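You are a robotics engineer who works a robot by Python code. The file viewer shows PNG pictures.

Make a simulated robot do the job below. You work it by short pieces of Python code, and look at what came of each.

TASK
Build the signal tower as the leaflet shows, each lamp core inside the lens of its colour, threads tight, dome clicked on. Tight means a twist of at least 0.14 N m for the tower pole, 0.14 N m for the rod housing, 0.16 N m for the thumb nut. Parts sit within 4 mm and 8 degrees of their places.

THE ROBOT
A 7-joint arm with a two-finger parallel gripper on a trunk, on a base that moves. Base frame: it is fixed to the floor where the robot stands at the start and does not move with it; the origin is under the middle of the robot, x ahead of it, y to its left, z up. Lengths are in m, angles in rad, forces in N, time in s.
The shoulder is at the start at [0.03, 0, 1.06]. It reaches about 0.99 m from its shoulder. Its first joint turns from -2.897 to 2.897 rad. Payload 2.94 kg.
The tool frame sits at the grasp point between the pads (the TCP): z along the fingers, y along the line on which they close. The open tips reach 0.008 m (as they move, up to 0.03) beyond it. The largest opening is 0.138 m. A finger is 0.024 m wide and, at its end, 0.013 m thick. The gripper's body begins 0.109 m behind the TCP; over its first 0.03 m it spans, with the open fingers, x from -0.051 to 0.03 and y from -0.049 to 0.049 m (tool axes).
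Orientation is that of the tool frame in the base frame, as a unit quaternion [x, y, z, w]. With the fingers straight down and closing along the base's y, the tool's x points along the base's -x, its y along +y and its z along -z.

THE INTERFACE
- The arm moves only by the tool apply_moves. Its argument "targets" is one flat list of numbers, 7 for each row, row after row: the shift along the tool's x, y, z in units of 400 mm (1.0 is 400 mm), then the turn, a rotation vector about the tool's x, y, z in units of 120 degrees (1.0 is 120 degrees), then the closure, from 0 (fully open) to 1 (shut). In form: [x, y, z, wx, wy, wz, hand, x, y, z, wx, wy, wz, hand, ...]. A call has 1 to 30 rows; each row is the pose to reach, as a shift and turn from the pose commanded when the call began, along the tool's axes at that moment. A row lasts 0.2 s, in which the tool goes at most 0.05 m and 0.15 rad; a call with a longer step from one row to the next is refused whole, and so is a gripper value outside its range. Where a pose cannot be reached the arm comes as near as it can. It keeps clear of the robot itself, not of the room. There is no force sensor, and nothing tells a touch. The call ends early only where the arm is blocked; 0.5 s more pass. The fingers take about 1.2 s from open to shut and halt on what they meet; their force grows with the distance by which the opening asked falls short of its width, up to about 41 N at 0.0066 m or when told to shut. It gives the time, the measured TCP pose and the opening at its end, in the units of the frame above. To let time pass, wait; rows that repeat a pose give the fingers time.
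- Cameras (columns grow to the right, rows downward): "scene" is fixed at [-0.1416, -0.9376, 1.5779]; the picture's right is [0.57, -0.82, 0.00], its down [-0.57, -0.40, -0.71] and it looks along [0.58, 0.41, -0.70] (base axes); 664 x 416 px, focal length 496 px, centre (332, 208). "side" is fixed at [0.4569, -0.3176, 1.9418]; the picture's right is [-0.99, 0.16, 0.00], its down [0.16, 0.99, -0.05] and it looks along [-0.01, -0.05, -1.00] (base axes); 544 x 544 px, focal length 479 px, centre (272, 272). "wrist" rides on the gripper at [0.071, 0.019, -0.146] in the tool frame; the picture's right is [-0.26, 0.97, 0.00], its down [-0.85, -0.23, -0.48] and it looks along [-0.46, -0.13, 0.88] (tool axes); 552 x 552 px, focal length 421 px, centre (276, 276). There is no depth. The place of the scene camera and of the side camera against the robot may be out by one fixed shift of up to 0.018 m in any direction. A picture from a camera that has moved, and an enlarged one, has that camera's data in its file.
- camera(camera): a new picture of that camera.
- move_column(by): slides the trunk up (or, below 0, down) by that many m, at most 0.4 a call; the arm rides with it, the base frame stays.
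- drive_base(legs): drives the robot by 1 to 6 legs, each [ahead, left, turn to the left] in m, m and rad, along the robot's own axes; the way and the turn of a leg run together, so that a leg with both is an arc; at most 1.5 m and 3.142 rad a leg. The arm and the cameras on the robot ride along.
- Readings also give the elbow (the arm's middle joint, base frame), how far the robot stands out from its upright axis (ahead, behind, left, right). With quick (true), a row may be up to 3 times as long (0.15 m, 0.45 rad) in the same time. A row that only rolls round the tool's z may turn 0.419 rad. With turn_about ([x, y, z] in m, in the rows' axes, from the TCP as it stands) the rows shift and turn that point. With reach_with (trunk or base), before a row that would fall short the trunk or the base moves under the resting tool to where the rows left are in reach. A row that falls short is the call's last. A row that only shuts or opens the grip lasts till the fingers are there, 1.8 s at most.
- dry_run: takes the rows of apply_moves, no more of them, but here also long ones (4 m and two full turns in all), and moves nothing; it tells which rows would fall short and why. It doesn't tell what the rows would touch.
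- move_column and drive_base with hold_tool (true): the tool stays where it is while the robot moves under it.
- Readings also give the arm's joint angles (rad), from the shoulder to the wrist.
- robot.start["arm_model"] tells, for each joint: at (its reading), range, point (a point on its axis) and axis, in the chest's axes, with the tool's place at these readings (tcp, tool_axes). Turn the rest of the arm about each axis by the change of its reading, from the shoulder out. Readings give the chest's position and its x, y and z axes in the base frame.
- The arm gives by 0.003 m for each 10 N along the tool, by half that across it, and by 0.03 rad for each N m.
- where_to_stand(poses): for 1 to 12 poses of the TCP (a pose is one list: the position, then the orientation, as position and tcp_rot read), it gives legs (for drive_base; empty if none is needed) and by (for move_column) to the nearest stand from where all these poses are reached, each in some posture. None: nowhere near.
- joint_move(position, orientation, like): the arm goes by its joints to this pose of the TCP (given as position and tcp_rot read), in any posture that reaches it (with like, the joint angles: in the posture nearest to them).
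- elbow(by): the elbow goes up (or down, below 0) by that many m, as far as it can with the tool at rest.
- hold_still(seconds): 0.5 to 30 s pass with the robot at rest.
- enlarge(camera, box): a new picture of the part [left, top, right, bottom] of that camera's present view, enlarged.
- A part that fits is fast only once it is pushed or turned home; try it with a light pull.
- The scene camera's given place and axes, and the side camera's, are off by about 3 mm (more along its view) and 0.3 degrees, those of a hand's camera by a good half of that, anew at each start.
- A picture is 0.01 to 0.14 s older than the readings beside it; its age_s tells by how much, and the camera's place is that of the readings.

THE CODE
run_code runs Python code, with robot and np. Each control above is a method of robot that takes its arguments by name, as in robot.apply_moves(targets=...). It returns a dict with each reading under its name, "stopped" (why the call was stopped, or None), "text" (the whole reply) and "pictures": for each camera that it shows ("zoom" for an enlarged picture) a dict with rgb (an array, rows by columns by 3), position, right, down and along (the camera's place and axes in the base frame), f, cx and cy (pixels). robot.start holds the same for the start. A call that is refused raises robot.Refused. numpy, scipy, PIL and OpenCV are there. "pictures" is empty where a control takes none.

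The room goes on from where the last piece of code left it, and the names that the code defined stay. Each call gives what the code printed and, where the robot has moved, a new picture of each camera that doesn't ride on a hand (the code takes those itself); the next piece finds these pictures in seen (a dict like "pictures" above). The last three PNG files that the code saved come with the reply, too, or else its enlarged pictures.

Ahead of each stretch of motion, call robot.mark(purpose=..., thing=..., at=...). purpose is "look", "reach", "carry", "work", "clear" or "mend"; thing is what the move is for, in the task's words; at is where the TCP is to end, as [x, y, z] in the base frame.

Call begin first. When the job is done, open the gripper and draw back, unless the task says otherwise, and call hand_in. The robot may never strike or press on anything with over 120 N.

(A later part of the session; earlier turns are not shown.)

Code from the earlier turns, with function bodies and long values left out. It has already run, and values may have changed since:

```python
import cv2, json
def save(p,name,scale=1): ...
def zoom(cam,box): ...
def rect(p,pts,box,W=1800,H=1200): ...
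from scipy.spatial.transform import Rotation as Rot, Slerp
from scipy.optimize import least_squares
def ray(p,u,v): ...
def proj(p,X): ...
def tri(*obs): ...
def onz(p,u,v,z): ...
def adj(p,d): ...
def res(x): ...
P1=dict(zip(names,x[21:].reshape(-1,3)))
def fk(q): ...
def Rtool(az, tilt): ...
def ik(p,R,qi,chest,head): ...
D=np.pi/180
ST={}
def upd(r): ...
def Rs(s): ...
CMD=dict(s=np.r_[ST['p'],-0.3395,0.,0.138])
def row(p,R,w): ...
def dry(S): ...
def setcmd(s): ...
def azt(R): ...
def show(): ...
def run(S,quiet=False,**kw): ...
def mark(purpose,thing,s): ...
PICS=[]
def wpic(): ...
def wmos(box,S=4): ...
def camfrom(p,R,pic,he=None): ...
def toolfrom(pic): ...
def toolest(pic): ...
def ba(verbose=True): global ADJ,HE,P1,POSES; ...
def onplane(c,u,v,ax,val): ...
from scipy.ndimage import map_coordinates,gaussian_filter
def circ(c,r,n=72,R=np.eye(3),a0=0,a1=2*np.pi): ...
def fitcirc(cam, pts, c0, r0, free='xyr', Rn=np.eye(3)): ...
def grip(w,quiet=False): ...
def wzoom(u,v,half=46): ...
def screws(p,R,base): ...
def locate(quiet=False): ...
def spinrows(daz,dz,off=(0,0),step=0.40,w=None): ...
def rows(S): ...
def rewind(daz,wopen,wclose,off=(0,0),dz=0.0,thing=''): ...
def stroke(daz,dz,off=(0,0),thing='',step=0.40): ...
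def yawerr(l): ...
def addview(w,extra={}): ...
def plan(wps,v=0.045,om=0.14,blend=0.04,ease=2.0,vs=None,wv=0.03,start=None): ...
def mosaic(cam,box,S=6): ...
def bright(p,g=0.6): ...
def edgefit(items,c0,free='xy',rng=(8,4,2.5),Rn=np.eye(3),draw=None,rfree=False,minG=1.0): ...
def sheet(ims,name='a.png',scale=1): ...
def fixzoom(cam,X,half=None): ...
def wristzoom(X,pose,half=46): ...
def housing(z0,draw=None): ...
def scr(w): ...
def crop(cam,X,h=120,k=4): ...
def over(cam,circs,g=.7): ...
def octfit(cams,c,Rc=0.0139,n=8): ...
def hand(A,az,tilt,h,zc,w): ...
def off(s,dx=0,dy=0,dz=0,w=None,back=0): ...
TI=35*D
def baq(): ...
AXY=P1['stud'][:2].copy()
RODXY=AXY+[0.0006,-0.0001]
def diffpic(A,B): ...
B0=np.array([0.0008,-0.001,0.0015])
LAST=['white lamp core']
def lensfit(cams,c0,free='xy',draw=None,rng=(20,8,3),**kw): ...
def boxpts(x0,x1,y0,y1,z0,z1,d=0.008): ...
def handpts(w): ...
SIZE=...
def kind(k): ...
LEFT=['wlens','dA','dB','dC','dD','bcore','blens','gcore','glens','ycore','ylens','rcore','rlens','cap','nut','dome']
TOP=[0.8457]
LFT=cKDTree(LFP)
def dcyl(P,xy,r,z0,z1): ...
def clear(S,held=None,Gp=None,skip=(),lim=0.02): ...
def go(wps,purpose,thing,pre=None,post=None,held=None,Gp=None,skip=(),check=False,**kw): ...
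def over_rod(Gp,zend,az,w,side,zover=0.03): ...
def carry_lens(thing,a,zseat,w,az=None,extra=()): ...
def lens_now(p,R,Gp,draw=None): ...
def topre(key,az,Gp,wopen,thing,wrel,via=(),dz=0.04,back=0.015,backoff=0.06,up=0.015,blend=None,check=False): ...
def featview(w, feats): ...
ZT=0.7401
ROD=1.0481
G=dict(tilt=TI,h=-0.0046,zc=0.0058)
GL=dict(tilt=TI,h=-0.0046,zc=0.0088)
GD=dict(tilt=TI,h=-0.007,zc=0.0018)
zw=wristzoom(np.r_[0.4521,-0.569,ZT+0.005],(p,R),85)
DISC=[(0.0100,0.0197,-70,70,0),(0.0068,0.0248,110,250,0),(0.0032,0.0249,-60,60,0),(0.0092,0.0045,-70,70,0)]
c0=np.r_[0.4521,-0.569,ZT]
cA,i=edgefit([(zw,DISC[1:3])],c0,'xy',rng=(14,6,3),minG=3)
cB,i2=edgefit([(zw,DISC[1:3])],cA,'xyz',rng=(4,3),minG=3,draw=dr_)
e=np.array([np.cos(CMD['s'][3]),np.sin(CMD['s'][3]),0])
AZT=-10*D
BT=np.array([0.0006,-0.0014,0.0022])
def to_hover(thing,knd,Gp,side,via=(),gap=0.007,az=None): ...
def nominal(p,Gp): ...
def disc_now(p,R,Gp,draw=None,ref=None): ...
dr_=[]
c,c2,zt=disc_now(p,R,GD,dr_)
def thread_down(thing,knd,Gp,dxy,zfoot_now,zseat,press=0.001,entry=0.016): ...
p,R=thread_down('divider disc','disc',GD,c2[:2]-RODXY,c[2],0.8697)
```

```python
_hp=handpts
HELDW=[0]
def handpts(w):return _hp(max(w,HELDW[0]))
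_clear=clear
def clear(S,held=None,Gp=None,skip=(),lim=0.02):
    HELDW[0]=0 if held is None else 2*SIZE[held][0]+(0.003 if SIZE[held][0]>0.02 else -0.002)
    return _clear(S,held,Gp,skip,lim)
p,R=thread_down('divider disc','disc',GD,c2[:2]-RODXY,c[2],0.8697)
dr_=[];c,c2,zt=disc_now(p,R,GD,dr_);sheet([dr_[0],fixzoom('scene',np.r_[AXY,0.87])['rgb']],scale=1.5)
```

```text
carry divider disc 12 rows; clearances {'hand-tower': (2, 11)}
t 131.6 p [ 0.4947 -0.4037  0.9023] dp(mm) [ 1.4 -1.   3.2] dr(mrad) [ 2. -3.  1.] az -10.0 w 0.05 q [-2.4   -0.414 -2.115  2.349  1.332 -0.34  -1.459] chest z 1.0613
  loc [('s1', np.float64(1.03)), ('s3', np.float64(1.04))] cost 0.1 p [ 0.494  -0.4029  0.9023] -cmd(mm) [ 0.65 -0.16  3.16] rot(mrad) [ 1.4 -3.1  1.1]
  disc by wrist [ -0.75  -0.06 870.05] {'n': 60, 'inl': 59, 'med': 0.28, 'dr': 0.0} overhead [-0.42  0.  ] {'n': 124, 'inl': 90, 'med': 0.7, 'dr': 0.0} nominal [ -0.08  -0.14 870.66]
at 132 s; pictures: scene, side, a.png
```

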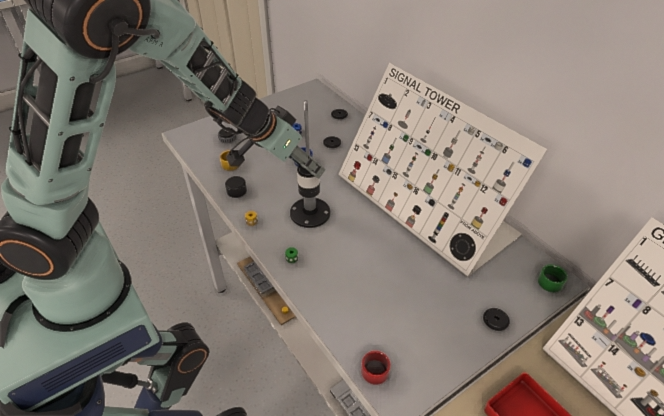

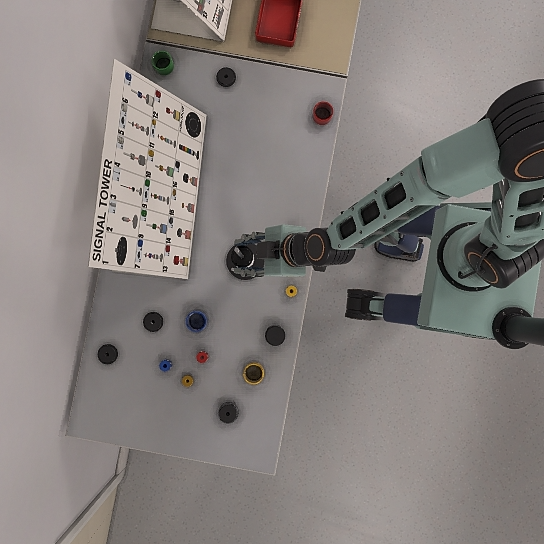

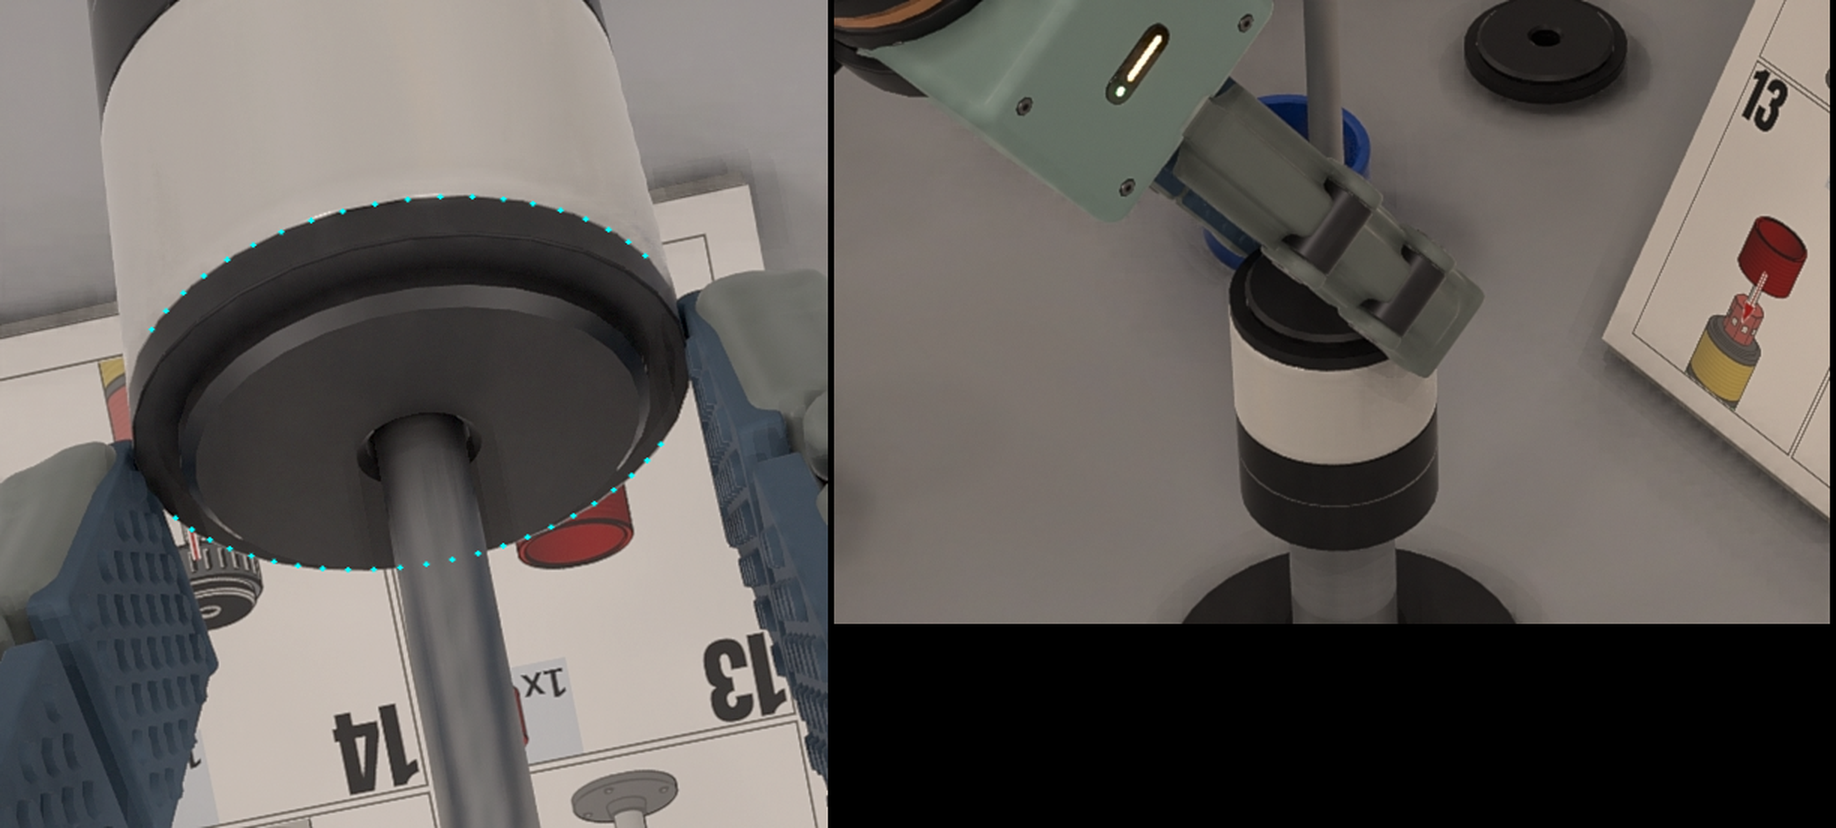

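```python
TOP[0]=0.880;HELDW[0]=0
def via_left(pre,y=-0.28,x=0.46,z=None):
    s=pre.copy();s[0]=x;s[1]=y;s[2]=CMD['s'][2] if z is None else z;s[3]=(pre[3]+CMD['s'][3])/2;s[4]=(pre[4]+CMD['s'][4])/2;return s
w=topre('bcore',10.5*D,G,0.044,'blue lamp core',0.064,via=[via_left])
def corefit(cams,A,ph,draw=None,free='xy',rng=(16,6,3),H=0.0228):
    # top face octagon + near bottom edges, by gradient search
    c=np.array(A,float);idx=['xyz'.index(k) for k in free];ims=[gaussian_filter(cam['rgb'].astype(np.float32),(1,1,0)) for cam in cams];x=np.r_[c[idx],ph]
    ap=0.0139*np.cos(np.pi/8);hl=0.0139*np.sin(np.pi/8)
    def pts(x,spec):
        cc=c.copy();cc[idx]=x[:-1];a=x[-1]+spec[:,0]*np.pi/4;N=np.c_[np.cos(a),np.sin(a),0*a];T=np.c_[-np.sin(a),np.cos(a),0*a]
        return cc+N*ap+T*(spec[:,1]*hl)[:,None]+np.c_[0*a,0*a,spec[:,2]],T
    for rg in rng:
        obs=[]
        for cam,im in zip(cams,ims):
            tc=cam['position']-c;el=np.arctan2(tc[2],np.hypot(*tc[:2]));ac=np.arctan2(tc[1],tc[0]);sp=[]
            for k in range(8):
                f=np.cos(x[-1]+k*np.pi/4-ac)
                for t in np.linspace(-.75,.75,8):
                    if f<-0.3 or el>1.2 and f<0.3:sp.append((k,t,H-0.0003))
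                    if f>0.5:sp.append((k,t,0.0003))
            sp=np.array(sp);X,T=pts(x,sp);P=proj(cam,X);Tt=proj(cam,X+T*1e-4)-P;N=np.c_[Tt[:,1],-Tt[:,0]];N/=np.linalg.norm(N,axis=1)[:,None]
            ts=np.arange(-rg,rg+.01,.25);Q=P[:,None]+N[:,None]*ts[None,:,None]
            sm=lambda Q:np.stack([map_coordinates(im[...,k],[Q[...,1]-.5,Q[...,0]-.5],order=1,mode='nearest') for k in range(3)],-1)
            Gd=np.linalg.norm(sm(Q+.75*N[:,None])-sm(Q-.75*N[:,None]),axis=2);j=Gd.argmax(1);ok=(j>0)&(j<len(ts)-1)&(Gd.max(1)>4)
            obs.append((cam,sp[ok],Q[np.arange(len(j)),j][ok],N[ok]))
        f=lambda x:np.concatenate([((proj(cam,pts(x,sp)[0])-Q)*N).sum(1) for cam,sp,Q,N in obs]+[[(x[-1]-ph)/0.05]])
        s=least_squares(f,x,x_scale=np.r_[[1e-4]*len(idx),1e-2],loss='cauchy',f_scale=max(.7,rg/4));x=s.x
    if draw is not None:
        for cam,sp,Q,N in obs:
            im=bright(cam,.7)['rgb'].copy()
            for q in proj(cam,pts(x,sp)[0]):cv2.circle(im,(int((q[0]-.5)*16),int((q[1]-.5)*16)),20,(0,255,255),-1,cv2.LINE_AA,4)
            draw.append(im)
    c[idx]=x[:-1];return c,dict(ph=round(x[-1]/D,1),n=len(s.fun),inl=int((np.abs(s.fun)<1.2).sum()))
c0=np.r_[P1['bcore'][:2],ZT];zw=wristzoom(c0+[0,0,.012],w['pose'],60);dr_=[]
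cg,i=corefit([zw],c0,10.5*D,dr_,rng=(24,10,4));print(cg,i,c0);sheet(dr_+[w['rgb']],scale=1.4)
```

```text
reach blue lamp core 16 rows; clearances {'hand-tower': (1, 0)}
would fall short: row 15, 16 (row 15: joint 1, 2 at its end (1 is at the shoulder); short by 0.02 m and 0.017 rad; another posture of the arm reaches the last pose; with reach_with the robot looks for a place from which the rows are in reach)
Traceback (most recent call last):
  File "code60", line 5, in <module>
    w=topre('bcore',10.5*D,G,0.044,'blue lamp core',0.064,via=[via_left])
  File "code52", line 9, in topre
    go(wps,"reach",thing,pre=[s0],check=True,**kw)
    ~~^^^^^^^^^^^^^^^^^^^^^^^^^^^^^^^^^^^^^^^^^^^^
  File "code48", line 45, in go
    if 'every row' not in t:print(t);raise RuntimeError('dry')
                                     ^^^^^^^^^^^^^^^^^^^^^^^^^
RuntimeError: dry
at 132 s; pictures: scene, side
```

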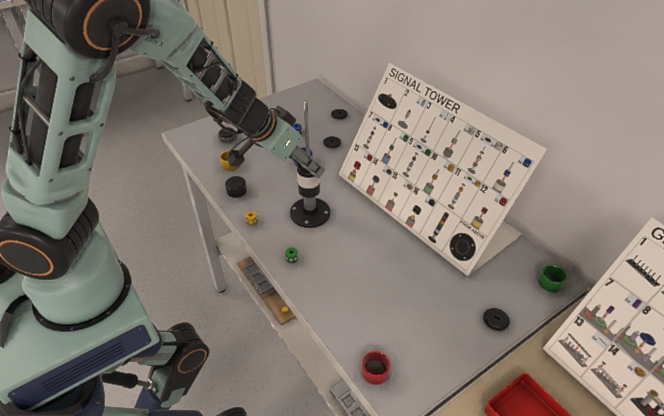

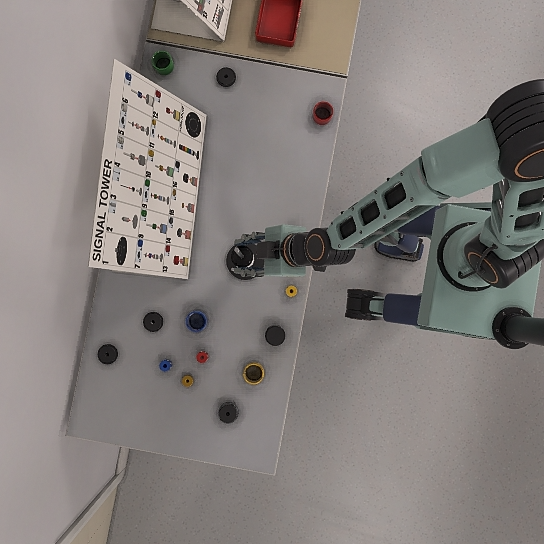

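```python
g=hand(np.r_[P1['bcore'][:2],ZT],10.5*D,w=0.044,**G);g[:3]-=B0;pre=off(g,dz=0.04,back=0.015)
s0=off(CMD['s'],w=0.064);a=off(s0,dz=0.015,back=0.06)
for (x,y,z,az,ti) in [(0.44,-0.28,0.95,0,35),(0.42,-0.25,1.0,0,35),(0.42,-0.22,1.05,0,35),(0.42,-0.2,0.92,-10,35),(0.44,-0.2,1.0,-20,35),(0.42,-0.28,1.0,-25,35),(0.42,-0.26,0.95,-30,35),(0.42,-0.26,0.95,0,15),(0.42,-0.26,0.95,-15,10),(0.42,-0.26,1.0,-15,20)]:
    S=plan([a,np.r_[x,y,z,az*D,ti*D,0.05],pre],blend=[0.02,0.08],start=s0);print((x,y,z,az,ti),len(S),dry(S)[:110])
CH=np.array([-0.0145,-0.3124,1.0613]);HD=-0.3370
def fkw(q,chz=None):
    t,Rq,pts=fk(q);Rc=Rot.from_euler('z',HD).as_matrix();ch=CH.copy();ch[2]=ST['r']['chest position'][2] if chz is None else chz;return ch+Rc@t,Rc@Rq,ch+pts@Rc.T
print(fkw(ST['q'])[0],ST['p'])
```

```text
(0.44, -0.28, 0.95, 0, 35) 14 would fall short: row 13, 14 (row 13: joint 1, 2 at its end (1 is at the shoulder); short by 0.021 m and 0.017
(0.42, -0.25, 1.0, 0, 35) 15 would fall short: row 14, 15 (row 14: joint 1, 2 at its end (1 is at the shoulder); short by 0.023 m and 0.017
(0.42, -0.22, 1.05, 0, 35) 17 would fall short: row 16, 17 (row 16: joint 1, 2 at its end (1 is at the shoulder); short by 0.03 m and 0.017 
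(0.42, -0.2, 0.92, -10, 35) 15 would fall short: row 14, 15 (row 14: joint 1, 2 at its end (1 is at the shoulder); short by 0.033 m and 0.035
(0.44, -0.2, 1.0, -20, 35) 16 would fall short: row 14, 15, 16 (row 14: joint 1, 2 at its end (1 is at the shoulder); short by 0.018 m and 0
(0.42, -0.28, 1.0, -25, 35) 15 every row is in reach
(0.42, -0.26, 0.95, -30, 35) 14 would fall short: row 13, 14 (row 13: joint 1, 2 at its end (1 is at the shoulder); short by 0.034 m and 0.07 
(0.42, -0.26, 0.95, 0, 15) 14 would fall short: row 13, 14 (row 13: joint 1, 2 at its end (1 is at the shoulder); short by 0.031 m and 0.035
(0.42, -0.26, 0.95, -15, 10) 14 would fall short: row 12, 13, 14 (row 12: joint 1, 2 at its end (1 is at the shoulder); short by 0.011 m and 0
(0.42, -0.26, 1.0, -15, 20) 15 would fall short: row 14, 15 (row 14: joint 1, 2 at its end (1 is at the shoulder); short by 0.034 m and 0.052
[ 0.4953 -0.4022  0.9019] [ 0.4947 -0.4037  0.9023]
at 132 s; pictures: scene, side
```

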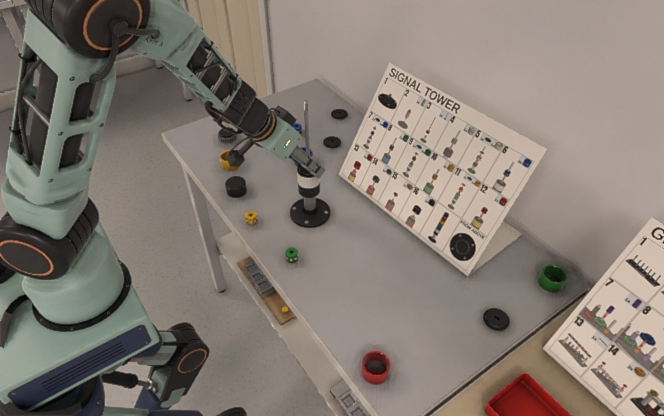

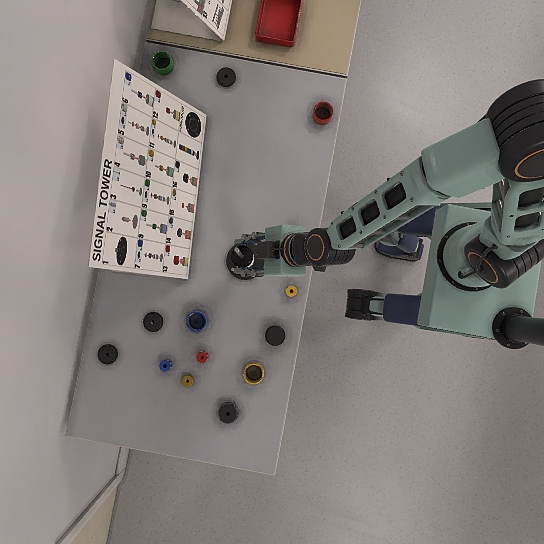

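```python
mark("clear","divider disc",s0);run([s0],quiet=True)
m=np.r_[0.45,-0.26,0.93,0,TI,0.044]
go([a,m],"reach","blue lamp core",vs=[0.03,0.045],blend=0.03)
def simjoint(qb,n=25):
    qa=ST['q'];out=[];pa=fkw(qa)[0];pb=fkw(qb)[0];worst={};dev=0;zmin=9
    for u in np.linspace(0,1,n):
        p_,R_,pts=fkw(qa+(qb-qa)*u);P=p_+_hp(CMD['s'][5])@R_.T
        fa=pts[3]+(pts[5]-pts[3])*np.linspace(0,1,20)[:,None]
        d={'rod':dcyl(P,AXY,.025,.74,ROD),'leaflet':LFT.query(P)[0].min(),'table':P[:,2].min()-ZT,'forearm-rod':dcyl(fa,AXY,.025,.74,ROD)-.055}
        for k in LEFT:d[k]=dcyl(P,P1[k][:2],SIZE[kind(k)][0],ZT,ZT+SIZE[kind(k)][1])
        for k in d:worst[k]=min(worst.get(k,9),d[k])
        t=np.clip((p_-pa)@(pb-pa)/((pb-pa)@(pb-pa)),0,1);dev=max(dev,np.linalg.norm(p_-pa-t*(pb-pa)));out.append(p_)
    return round(dev,3),{k:round(v*1e3) for k,v in worst.items() if v<0.08},np.array(out)
for qi in ([-0.55,0.9,0,1.4,0,0.2,0],[-0.9,0.9,-0.5,1.4,0.8,0.4,-0.5],[-1.1,1.0,-0.9,1.4,1.2,0.6,-0.8]):
    qb,e=ik(pre[:3],Rs(pre),np.array(qi,float),CH,HD);r_=simjoint(qb);print(qb,round(e,4),r_[:2]);print(r_[2][::4])
```

```text
reach blue lamp core 8 rows; clearances {'hand-tower': (7, 0)}
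t 134.7 p [ 0.4512 -0.2612  0.9305] dp(mm) [ 1.2 -1.2  0.5] dr(mrad) [-1.9 -2.9 -0.6] az 0.0 w 0.0435 q [-2.482 -0.199 -1.857  2.454  1.602 -0.321 -1.485] chest z 1.0607
[-0.5514  0.8486 -0.0191  1.5577  0.009   0.1248  0.0145] 0.0 (np.float64(0.23), {'rod': 78, 'table': 43, 'dB': 64, 'bcore': 25, 'blens': 61, 'rcore': 57, 'nut': 31})
[[ 0.4525 -0.2599  0.9315]
 [ 0.535  -0.2433  1.0452]
 [ 0.5865 -0.206   1.1041]
 [ 0.6305 -0.1666  1.0873]
 [ 0.6689 -0.1485  1.0092]
 [ 0.694  -0.1569  0.9054]
 [ 0.709  -0.1835  0.8136]]
[-0.6974  0.8624 -0.2307  1.5578  0.829   0.1742 -0.6999] 0.0 (np.float64(0.227), {'rod': 78, 'table': 43, 'dB': 64, 'bcore': 25, 'blens': 61, 'rcore': 57, 'nut': 31})
[[ 0.4525 -0.2599  0.9315]
 [ 0.5301 -0.2497  1.0377]
 [ 0.5821 -0.2212  1.0988]
 [ 0.6281 -0.1863  1.0933]
 [ 0.6703 -0.1654  1.0257]
 [ 0.6987 -0.1668  0.9212]
 [ 0.709  -0.1835  0.8136]]
[-1.0356  1.0109 -0.7583  1.5579  1.5184  0.4724 -1.0874] 0.0 (np.float64(0.236), {'rod': 76, 'table': 43, 'dB': 64, 'bcore': 25, 'blens': 61, 'rcore': 57, 'nut': 31})
[[ 0.4525 -0.2599  0.9315]
 [ 0.5267 -0.2546  1.0324]
 [ 0.5786 -0.231   1.0991]
 [ 0.6248 -0.1961  1.1085]
 [ 0.6695 -0.1693  1.0543]
 [ 0.7025 -0.1652  0.9479]
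 [ 0.709  -0.1835  0.8136]]
at 135 s; pictures: scene, side
```

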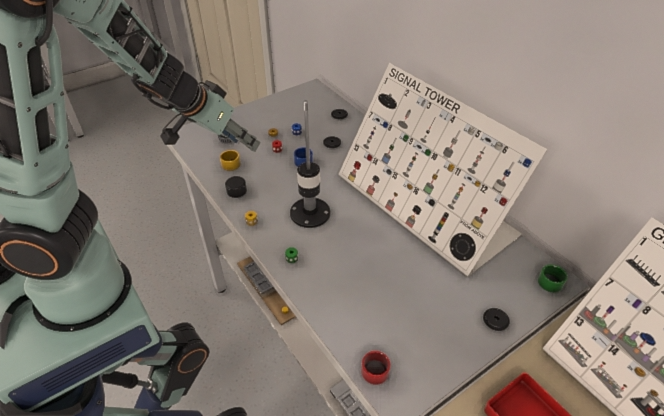

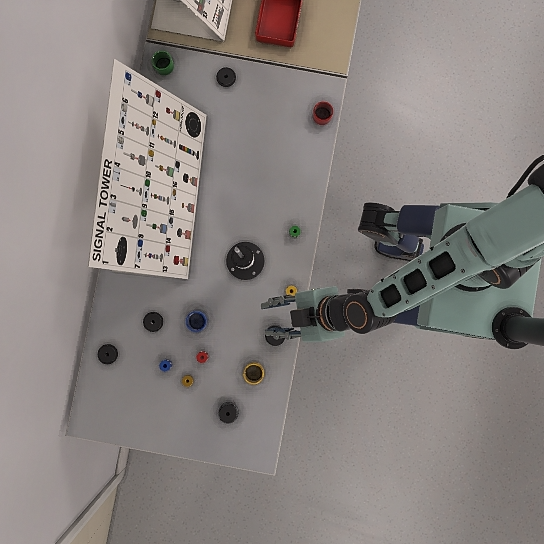

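```python
for tgt in [(0.55,-0.22,0.94),(0.60,-0.20,0.93),(0.64,-0.19,0.92),(0.67,-0.19,0.92),(0.68,-0.185,0.90)]:
    for qi in ([-0.55,0.5,0,1.9,0,0.1,0],[-0.9,0.5,-0.5,1.9,1.0,0.1,-0.8]):
        qb,e=ik(np.array(tgt),Rs(pre),np.array(qi,float),CH,HD);r_=simjoint(qb);print(tgt,qb,round(e,4),r_[:2],r_[2][:,2].max().round(3))
```

```text
(0.55, -0.22, 0.94) [-0.5433  0.271  -0.0173  2.1336  0.0012  0.1263  0.0067] 0.0 (np.float64(0.102), {}) 1.04
(0.55, -0.22, 0.94) [-1.0048  0.3095 -0.5397  2.1337  0.8855  0.1915 -0.8133] 0.0 (np.float64(0.092), {}) 1.03
(0.6, -0.2, 0.93) [-0.5894  0.4055 -0.0462  1.9605 -0.0026  0.1655  0.0349] 0.0 (np.float64(0.132), {}) 1.062
(0.6, -0.2, 0.93) [-0.994   0.457  -0.5378  1.9606  0.9044  0.2507 -0.7707] 0.0 (np.float64(0.126), {}) 1.056
(0.64, -0.19, 0.92) [-0.5868  0.5124 -0.0423  1.8159 -0.0001  0.2032  0.0363] 0.0 (np.float64(0.157), {}) 1.08
(0.64, -0.19, 0.92) [-0.9687  0.5719 -0.5368  1.816   0.9096  0.3026 -0.7356] 0.0 (np.float64(0.155), {'rod': 79}) 1.078
(0.67, -0.19, 0.92) [-0.5593  0.5776 -0.0246  1.7008  0.0017  0.2528  0.0213] 0.0 (np.float64(0.172), {}) 1.094
(0.67, -0.19, 0.92) [-0.9464  0.6443 -0.553   1.7009  0.8937  0.362  -0.6979] 0.0 (np.float64(0.174), {'rod': 79}) 1.098
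(0.68, -0.185, 0.9) [-0.5683  0.6343 -0.0299  1.6678  0.0032  0.2292  0.0267] 0.0 (np.float64(0.186), {}) 1.097
(0.68, -0.185, 0.9) [-0.9176  0.6952 -0.5155  1.6679  0.9259  0.339  -0.7192] 0.0 (np.float64(0.188), {'rod': 79}) 1.1
at 135 s; pictures: none, as the robot has not moved
```

```python
tgt=np.r_[0.60,-0.20,0.93,pre[3],TI,0.044]
qb,e=ik(tgt[:3],Rs(tgt),np.array([-0.55,0.5,0,1.9,0,0.1,0]),CH,HD)
mark("reach","blue lamp core",tgt)
r=upd(robot.joint_move(position=[float(x) for x in tgt[:3]],orientation=[float(x) for x in Rot.from_matrix(Rs(tgt)).as_quat()],like=[float(x) for x in qb]))
print(r['stopped']);setcmd(tgt);show()
if not r['stopped'] and np.linalg.norm(ST['p']-tgt[:3])<0.005:
    b=ST['p']-tgt[:3];pre=off(hand(np.r_[P1['bcore'][:2],ZT],10.5*D,w=0.044,**G),dz=0.04,back=0.015)
    go([off(pre,dz=0.045,back=0.02),pre],"reach","blue lamp core",blend=0.04,vs=[0.045,0.03]);LAST[0]='blue lamp core'
    locate();w=PICS[-1]
def corefit(cams,A,ph,draw=None,free='xy',rng=(16,6,3),H=0.0228):
    c=np.array(A,float);idx=['xyz'.index(k) for k in free];ims=[gaussian_filter(cam['rgb'].astype(np.float32),(1,1,0)) for cam in cams];x=np.r_[c[idx],ph]
    ap=0.0139*np.cos(np.pi/8);hl=0.0139*np.sin(np.pi/8)
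    def pts(x,spec):
        cc=c.copy();cc[idx]=x[:-1];a=x[-1]+spec[:,0]*np.pi/4;N=np.c_[np.cos(a),np.sin(a),0*a];T=np.c_[-np.sin(a),np.cos(a),0*a]
        return cc+N*ap+T*(spec[:,1]*hl)[:,None]+np.c_[0*a,0*a,spec[:,2]],T
    for rg in rng:
        obs=[]
        for cam,im in zip(cams,ims):
            tc=cam['position']-c;el=np.arctan2(tc[2],np.hypot(*tc[:2]));ac=np.arctan2(tc[1],tc[0]);sp=[]
            for k in range(8):
                f=np.cos(x[-1]+k*np.pi/4-ac)
                for t in np.linspace(-.75,.75,8):
                    if f<-0.3 or el>1.2 and f<0.3:sp.append((k,t,H-0.0003))
                    if f>0.5:sp.append((k,t,0.0003))
            sp=np.array(sp);X,T=pts(x,sp);P=proj(cam,X);Tt=proj(cam,X+T*1e-4)-P;N=np.c_[Tt[:,1],-Tt[:,0]];N/=np.linalg.norm(N,axis=1)[:,None]
            ts=np.arange(-rg,rg+.01,.25);Q=P[:,None]+N[:,None]*ts[None,:,None]
            sm=lambda Q:np.stack([map_coordinates(im[...,k],[Q[...,1]-.5,Q[...,0]-.5],order=1,mode='nearest') for k in range(3)],-1)
            Gd=np.linalg.norm(sm(Q+.75*N[:,None])-sm(Q-.75*N[:,None]),axis=2);j=Gd.argmax(1);ok=(j>0)&(j<len(ts)-1)&(Gd.max(1)>4)
            obs.append((cam,sp[ok],Q[np.arange(len(j)),j][ok],N[ok]))
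        f=lambda x:np.concatenate([((proj(cam,pts(x,sp)[0])-Q)*N).sum(1) for cam,sp,Q,N in obs]+[[(x[-1]-ph)/0.05]])
        s=least_squares(f,x,x_scale=np.r_[[1e-4]*len(idx),1e-2],loss='cauchy',f_scale=max(.7,rg/4));x=s.x
    if draw is not None:
        for cam,sp,Q,N in obs:
            im=bright(cam,.7)['rgb'].copy()
            for q in proj(cam,pts(x,sp)[0]):cv2.circle(im,(int((q[0]-.5)*16),int((q[1]-.5)*16)),20,(0,255,255),-1,cv2.LINE_AA,4)
            draw.append(im)
    c[idx]=x[:-1];return c,dict(ph=round(x[-1]/D,1),n=len(s.fun),inl=int((np.abs(s.fun)<1.2).sum()))
c0=np.r_[P1['bcore'][:2],ZT];zw=wristzoom(c0+[0,0,.012],w['pose'],60);dr_=[]
cg,i=corefit([zw],c0,10.5*D,dr_,rng=(24,10,4));print(cg,i,c0);sheet(dr_+[w['rgb']],scale=1.4)
```

```text
None
t 139.0 p [ 0.5999 -0.1994  0.9306] dp(mm) [-0.1  0.6  0.6] dr(mrad) [-2.  -1.1 -3.4] az 10.5 w 0.0435 q [-0.607  0.407 -0.065  1.957  0.023  0.168  0.016] chest z 1.0607
  reach blue lamp core 7 rows; clearances {}
t 140.9 p [ 0.7094 -0.1832  0.8166] dp(mm) [-0.4  1.3  0.9] dr(mrad) [-2.  -1.1 -3.4] az 10.5 w 0.0435 q [-0.557  0.848 -0.026  1.552  0.028  0.131  0.   ] chest z 1.0607
  loc [] cost 0.0 p [ 0.7092 -0.1834  0.816 ] -cmd(mm) [-0.57  1.04  0.3 ] rot(mrad) [-1.2 -1.4 -2.9]
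[ 0.7364 -0.179   0.7401] {'ph': np.float64(11.8), 'n': 49, 'inl': 25} [ 0.7358 -0.1797  0.7401]
at 141 s; pictures: scene, side, a.png
```

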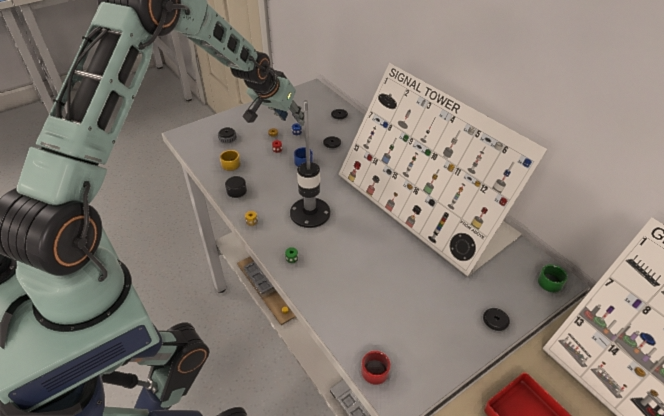

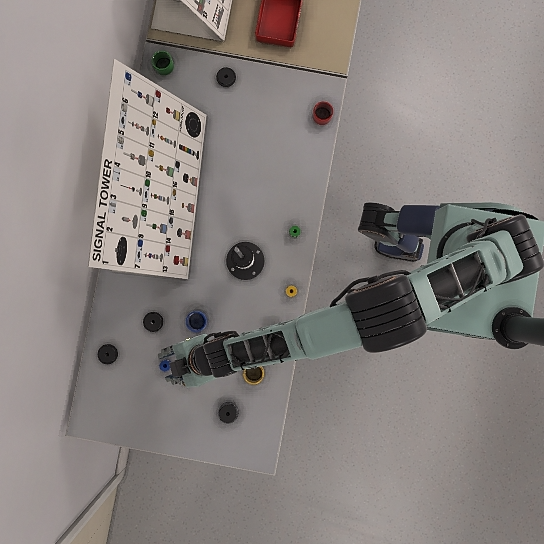

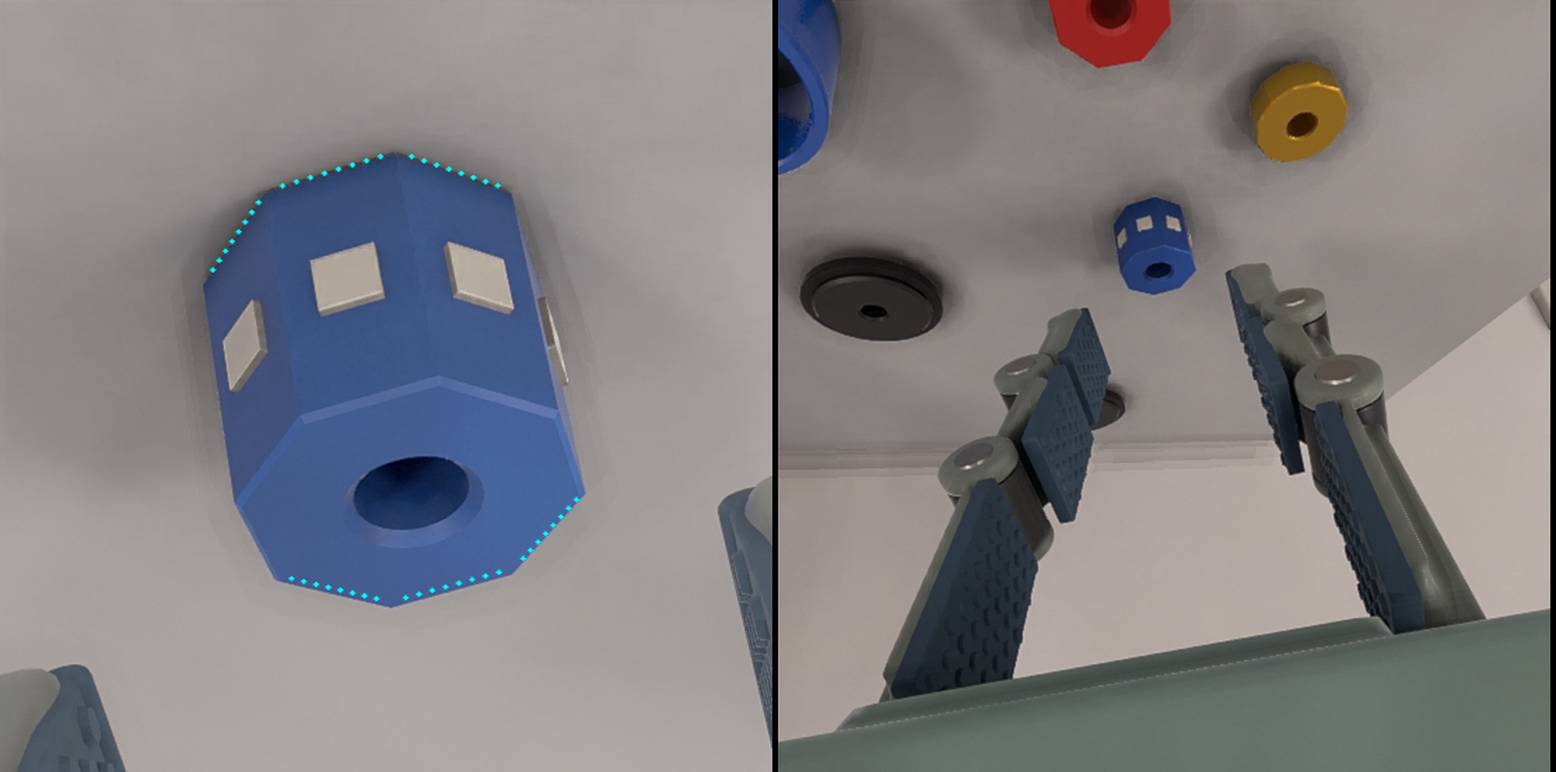

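```python
def column(by,purpose,thing):
    s=off(CMD['s'],dz=by);mark(purpose,thing,s);r=upd(robot.move_column(by=by));setcmd(s);show();print('  ',r['stopped'],r['trunk travel left (down, up)'])
def grasp(key,thing,xy,Gp,wopen,wgrip,fine=False):
    p,R=PICS[-1]['pose'];bias=p-CMD['p']
    g=hand(np.r_[xy,ZT],CMD['s'][3],w=wopen,**Gp);g[:3]-=bias
    if fine:go([off(g,dz=0.008),g],"reach",thing,vs=[0.02,0.006],blend=0.006,post=[off(g,w=wgrip)],skip=[key])
    else:go([g],"reach",thing,v=0.02,post=[off(g,w=wgrip)],skip=[key])
    LEFT.remove(key);w=wpic();w['pose']=toolest(w)
grasp('bcore','blue lamp core',(cg[:2]+c0[:2])/2+[0.0003,0.0003],G,0.040,0.0225)
A=wzoom(278,240,70)
assert 0.025<ST['w']<0.028
column(0.16,"carry","blue lamp core")
```

```text
reach blue lamp core 6 rows; clearances {'hand-table': (5, 5), 'hand-nut': (13, 4)}
t 142.8 p [ 0.7251 -0.1821  0.7754] dp(mm) [-0.6  0.1 -0. ] dr(mrad) [-2.2  0.8 -3.3] az 10.5 w 0.0262 q [-0.55   0.96  -0.021  1.463  0.028  0.11  -0.002] chest z 1.0607
t 145.4 p [ 0.7256 -0.1821  0.9364] dp(mm) [-0.1  0.1  1. ] dr(mrad) [-1.1  2.8 -0.8] az 10.5 w 0.0262 q [-0.543  0.956 -0.012  1.466 -0.035  0.108  0.054] chest z 1.2202
   None [-0.44, 0.013]
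at 145 s; pictures: scene, side, 543_zoom.png
```

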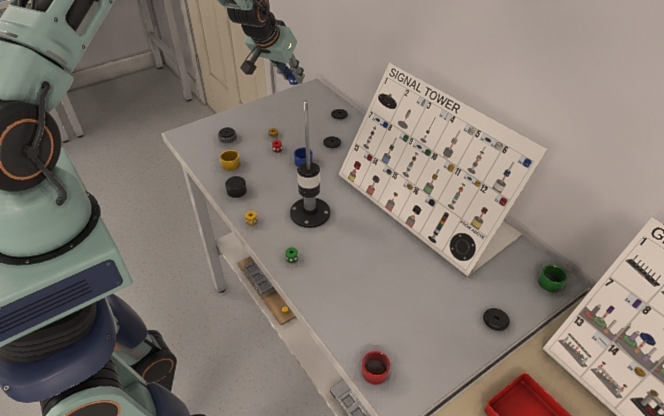

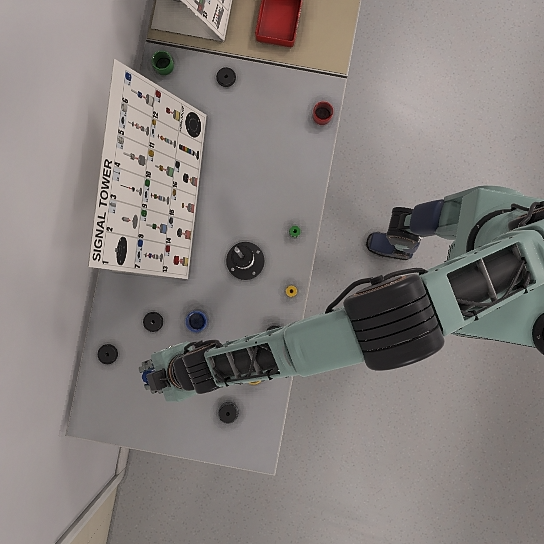

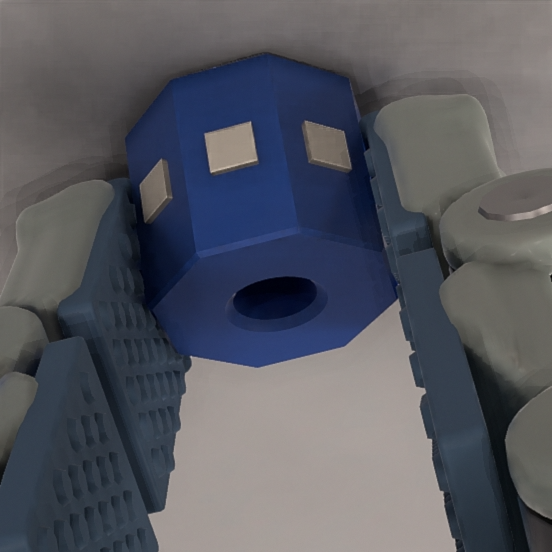

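```python
B0=np.array([-0.0003,0.0003,0.0006]);BT=np.array([-0.0003,0.0,0.001])
def to_hover(thing,knd,Gp,frm,via=(),gap=0.007,az=None,lift=0.05):
    hv=hand(np.r_[RODXY,ROD+gap],AZT if az is None else az,w=CMD['s'][5],**Gp);hv[:3]-=BT
    b=off(hv,dx=frm[0],dy=frm[1],dz=0.024);c=off(hv,dz=0.014);first=[off(CMD['s'],dz=lift)] if lift else []
    go(first+list(via)+[b,c,hv],"carry",thing,held=knd,Gp=Gp,vs=[0.03]*len(first)+[0.045]*(len(via)+1)+[0.03,0.012],blend=[0.04]*len(first)+[0.08]*len(via)+[0.05,0.012])
    w=wpic();w['pose']=toolest(w);return w['pose']
p,R=to_hover('blue lamp core','core',G,(0.06,0.07),lift=0)
def core_now(p,R,Gp,draw=None):
    A=nominal(p,Gp);zw=wristzoom(A+[0,0,.012],(p,R),60);zt=fixzoom('side',A+[0,0,.02]);zc_=crop(zt,A+[0,0,.02],70,5)
    c,i=corefit([zw],A,CMD['s'][3],draw,rng=(24,10,4))
    c2,i2=corefit([zc_],A,CMD['s'][3],draw,rng=(30,12,6))
    print('  core by wrist',((c-np.r_[RODXY,0])*1e3).round(2),i,'overhead',((c2[:2]-RODXY)*1e3).round(2),i2,'nominal',((A-np.r_[RODXY,0])*1e3).round(2))
    if draw is not None:draw.append(over(crop(zt,np.r_[RODXY,ROD],40,8),[(np.r_[RODXY,ROD],0.0029),(c2+[0,0,.0228],0.0056)],.5))
    return A,c2
dr_=[];A,c2=core_now(p,R,G,dr_);sheet(dr_)
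```

```text
carry blue lamp core 13 rows; clearances {'hand-rod': (15, 12), 'part-rod': (19, 10)}
t 148.5 p [ 0.4922 -0.4021  1.09  ] dp(mm) [0.2 0.2 0.3] dr(mrad) [-1.5  1.2 -0.3] az -10.0 w 0.0262 q [-0.274  0.159 -0.103  2.332  0.136  0.044 -0.119] chest z 1.2202
  core by wrist [   0.08   -0.94 1053.84] {'ph': np.float64(-9.3), 'n': 44, 'inl': 25} overhead [-0.35 -0.29] {'ph': np.float64(-9.1), 'n': 57, 'inl': 31} nominal [  -0.04   -0.61 1053.84]
at 149 s; pictures: scene, side, a.png
```

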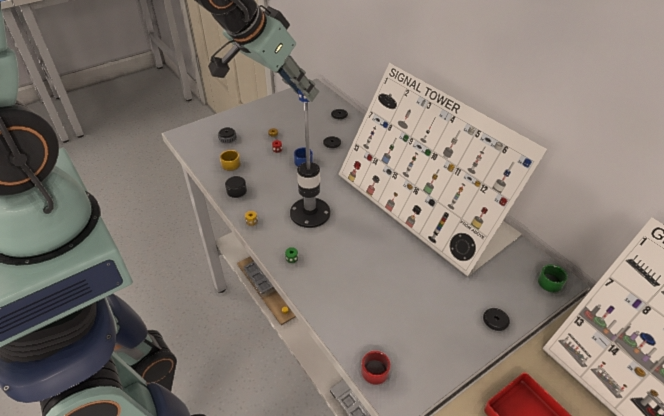

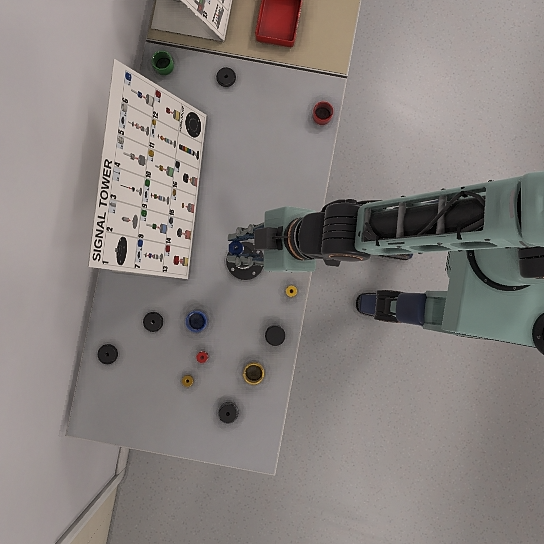

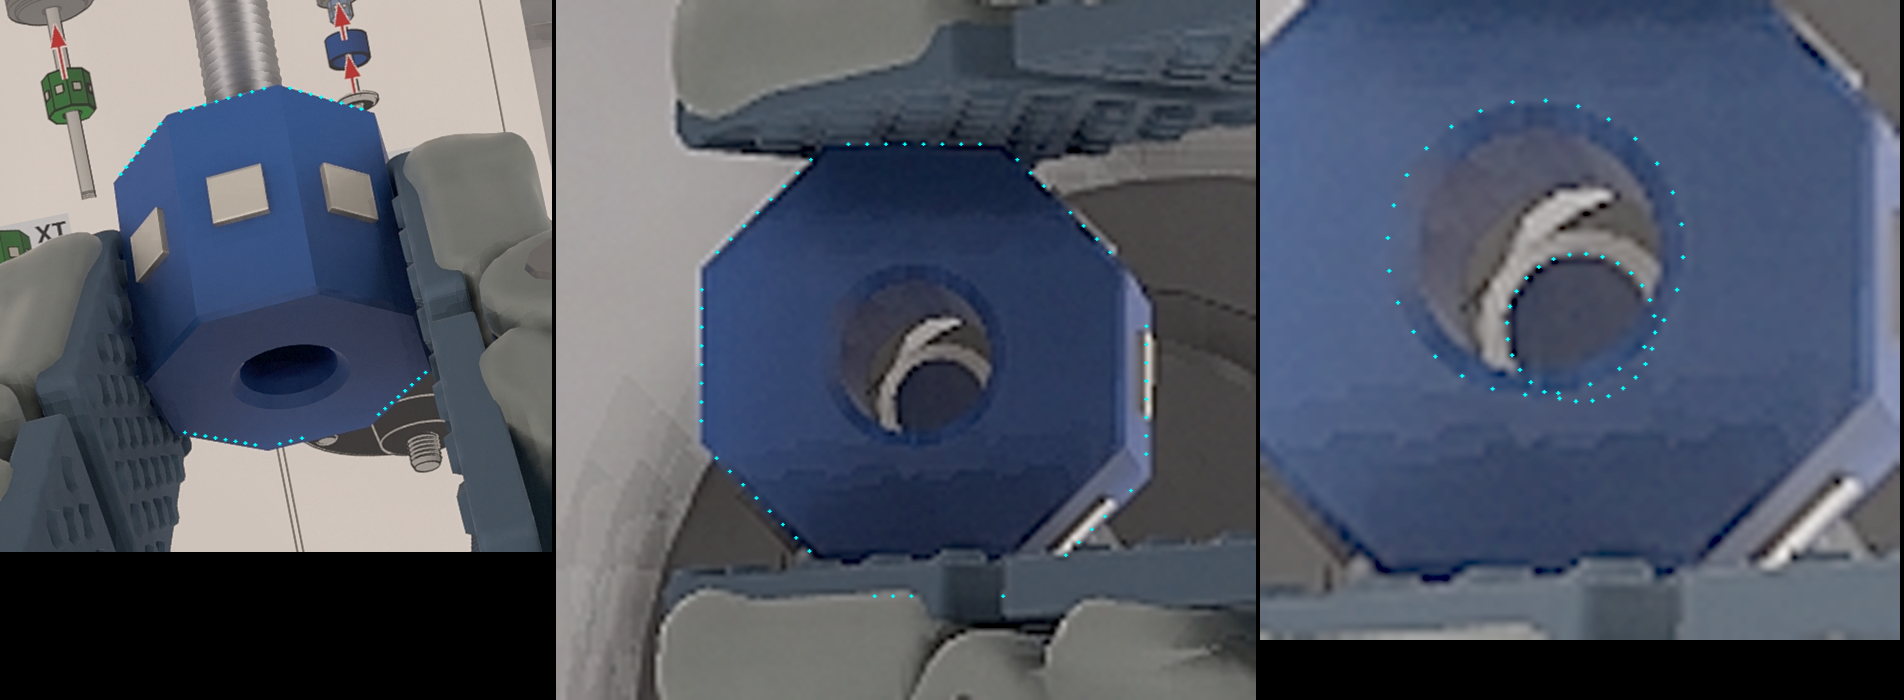

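```python
def thread_down(thing,knd,Gp,dxy,zseat,press=0.0008,entry=0.016):
    s1=off(CMD['s'],dx=-dxy[0],dy=-dxy[1],dz=-0.003);s2=off(s1,dz=-entry)
    end=hand(np.r_[AXY,zseat],CMD['s'][3],w=CMD['s'][5],**Gp);end[2]-=0.0004+press;end[:2]=s1[:2]
    if s2[2]-end[2]>0.02:wps=[s1,s2,off(end,dz=0.012),end];vs=[0.003,0.008,0.028,0.007]
    else:wps=[s1,end];vs=[0.003,0.007]
    go(wps,"carry",thing,held=knd,Gp=Gp,vs=vs,blend=[0.001]+[0.006]*(len(wps)-2),ease=1.0)
    return locate()
p,R=thread_down('blue lamp core','core',G,c2[:2]-RODXY,0.880)
A=nominal(p,G);zw=wristzoom(A+[0,0,.008],(p,R),70);dr_=[];c,i=corefit([zw],A,CMD['s'][3],dr_,rng=(24,10,4));print(A,c,i)
sheet(dr_+[fixzoom('scene',np.r_[AXY,0.88])['rgb']],scale=1.4)
```

```text
carry blue lamp core 11 rows; clearances {'hand-rod': (9, 4), 'hand-tower': (4, 10)}
t 151.0 p [ 0.4918 -0.4016  0.9141] dp(mm) [-0.5  0.4 -0.3] dr(mrad) [-1.5  1.2 -0.3] az -10.0 w 0.0262 q [-0.087  0.675  0.098  2.34   0.112 -0.483 -0.134] chest z 1.2203
  loc [('s1', np.float64(0.94)), ('s3', np.float64(1.04))] cost 1.1 p [ 0.492  -0.4023  0.9141] -cmd(mm) [-0.33 -0.3  -0.3 ] rot(mrad) [-1.5  1.1 -0.6]
[ 0.5033 -0.4043  0.8785] [ 0.5034 -0.4047  0.8785] {'ph': np.float64(-9.6), 'n': 43, 'inl': 25}
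at 151 s; pictures: scene, side, a.png
```

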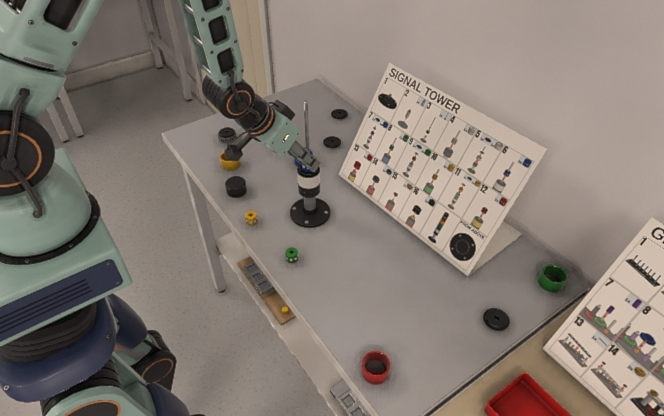

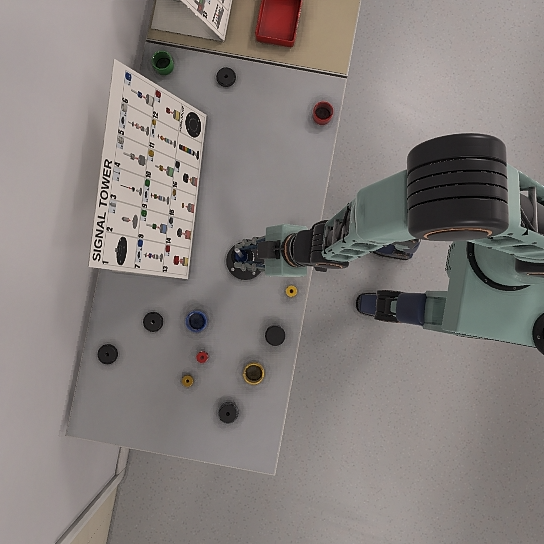

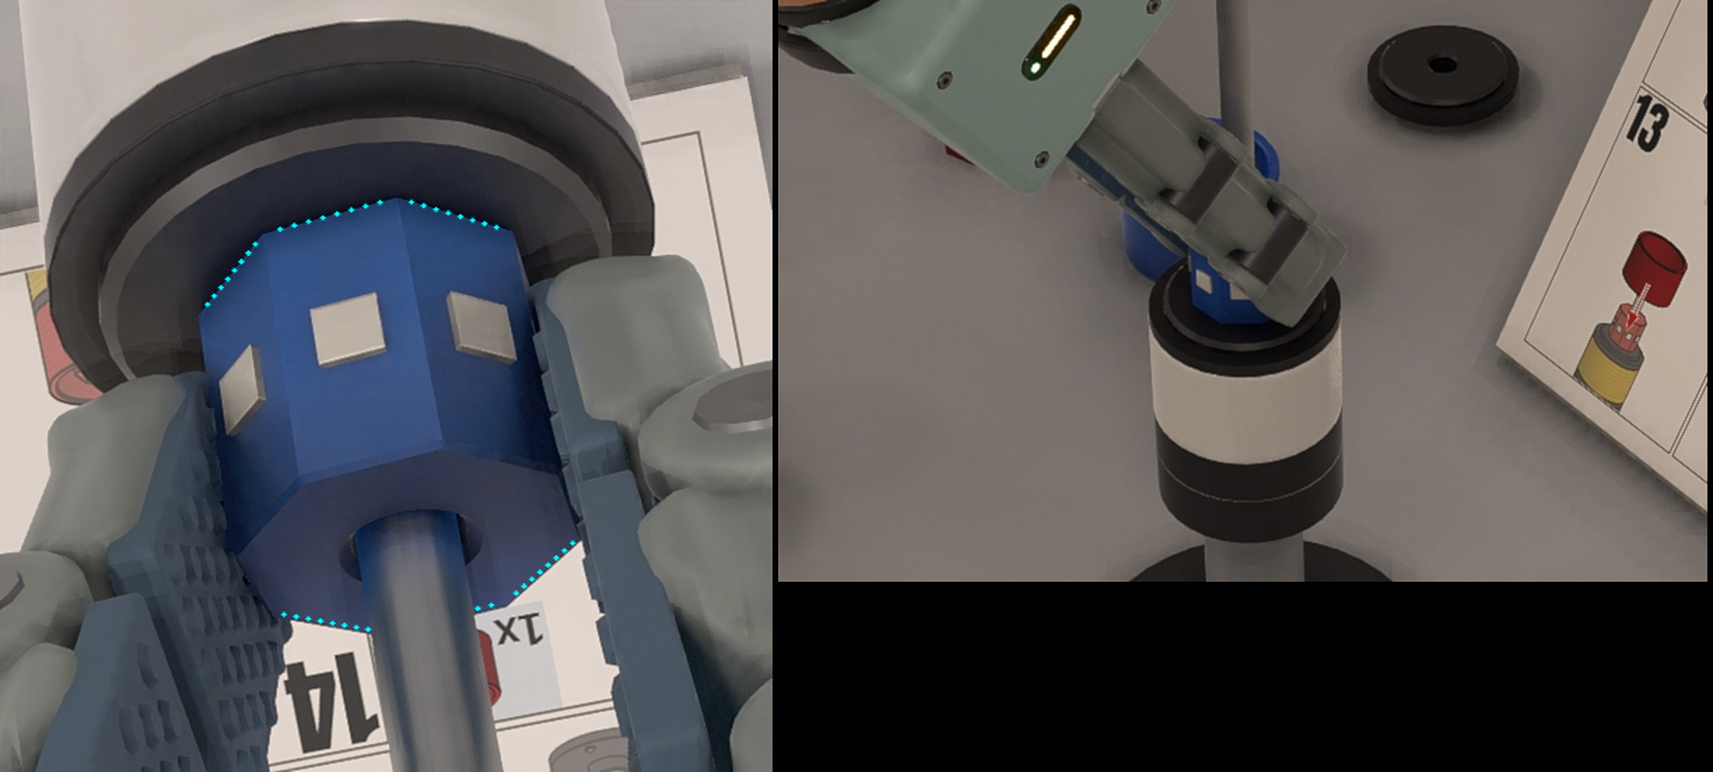

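```python
B0=np.array([-0.0003,0.0002,0.0002]);BT=np.array([-0.0002,0.0,0.0004])
w=topre('blens',4*D,GL,0.068,'blue lens',0.042,via=[lambda pre:via_left(pre,y=-0.285,x=0.45,z=0.905)])
LENS=[(0.0295,0.0216,-70,70,0),(0.0003,0.0247,-60,60,0),(0.0295,0.0249,125,235,0)]
def lens_on_table(key,draw):
    c0=np.r_[P1[key][:2],ZT];zw=wristzoom(c0+[0,0,.015],PICS[-1]['pose'],80)
    c,i=edgefit([(zw,LENS)],c0,'xy',rng=(20,8,3),minG=3,draw=draw);print('  ',key,c,i,'map',c0);return c,c0
dr_=[];cg,c0=lens_on_table('blens',dr_);sheet(dr_+[w['rgb']],scale=1.3)
```

```text
reach blue lens 13 rows; clearances {'hand-rod': (10, 0), 'hand-tower': (4, 0)}
t 154.4 p [ 0.6188 -0.2765  0.818 ] dp(mm) [ 0.8  0.3 -0.5] dr(mrad) [-0.2  0.9 -2.7] az 4.0 w 0.0674 q [-0.319  1.051  0.112  1.838  0.183 -0.36  -0.251] chest z 1.2203
  loc [] cost 0.0 p [ 0.6182 -0.2778  0.8176] -cmd(mm) [ 0.2  -1.   -0.88] rot(mrad) [-0.7  1.9 -3.1]
   blens [ 0.6448 -0.2745  0.7401] {'n': 83, 'inl': 55, 'med': 0.57, 'dr': 0.0} map [ 0.6441 -0.2748  0.7401]
at 154 s; pictures: scene, side, a.png
```

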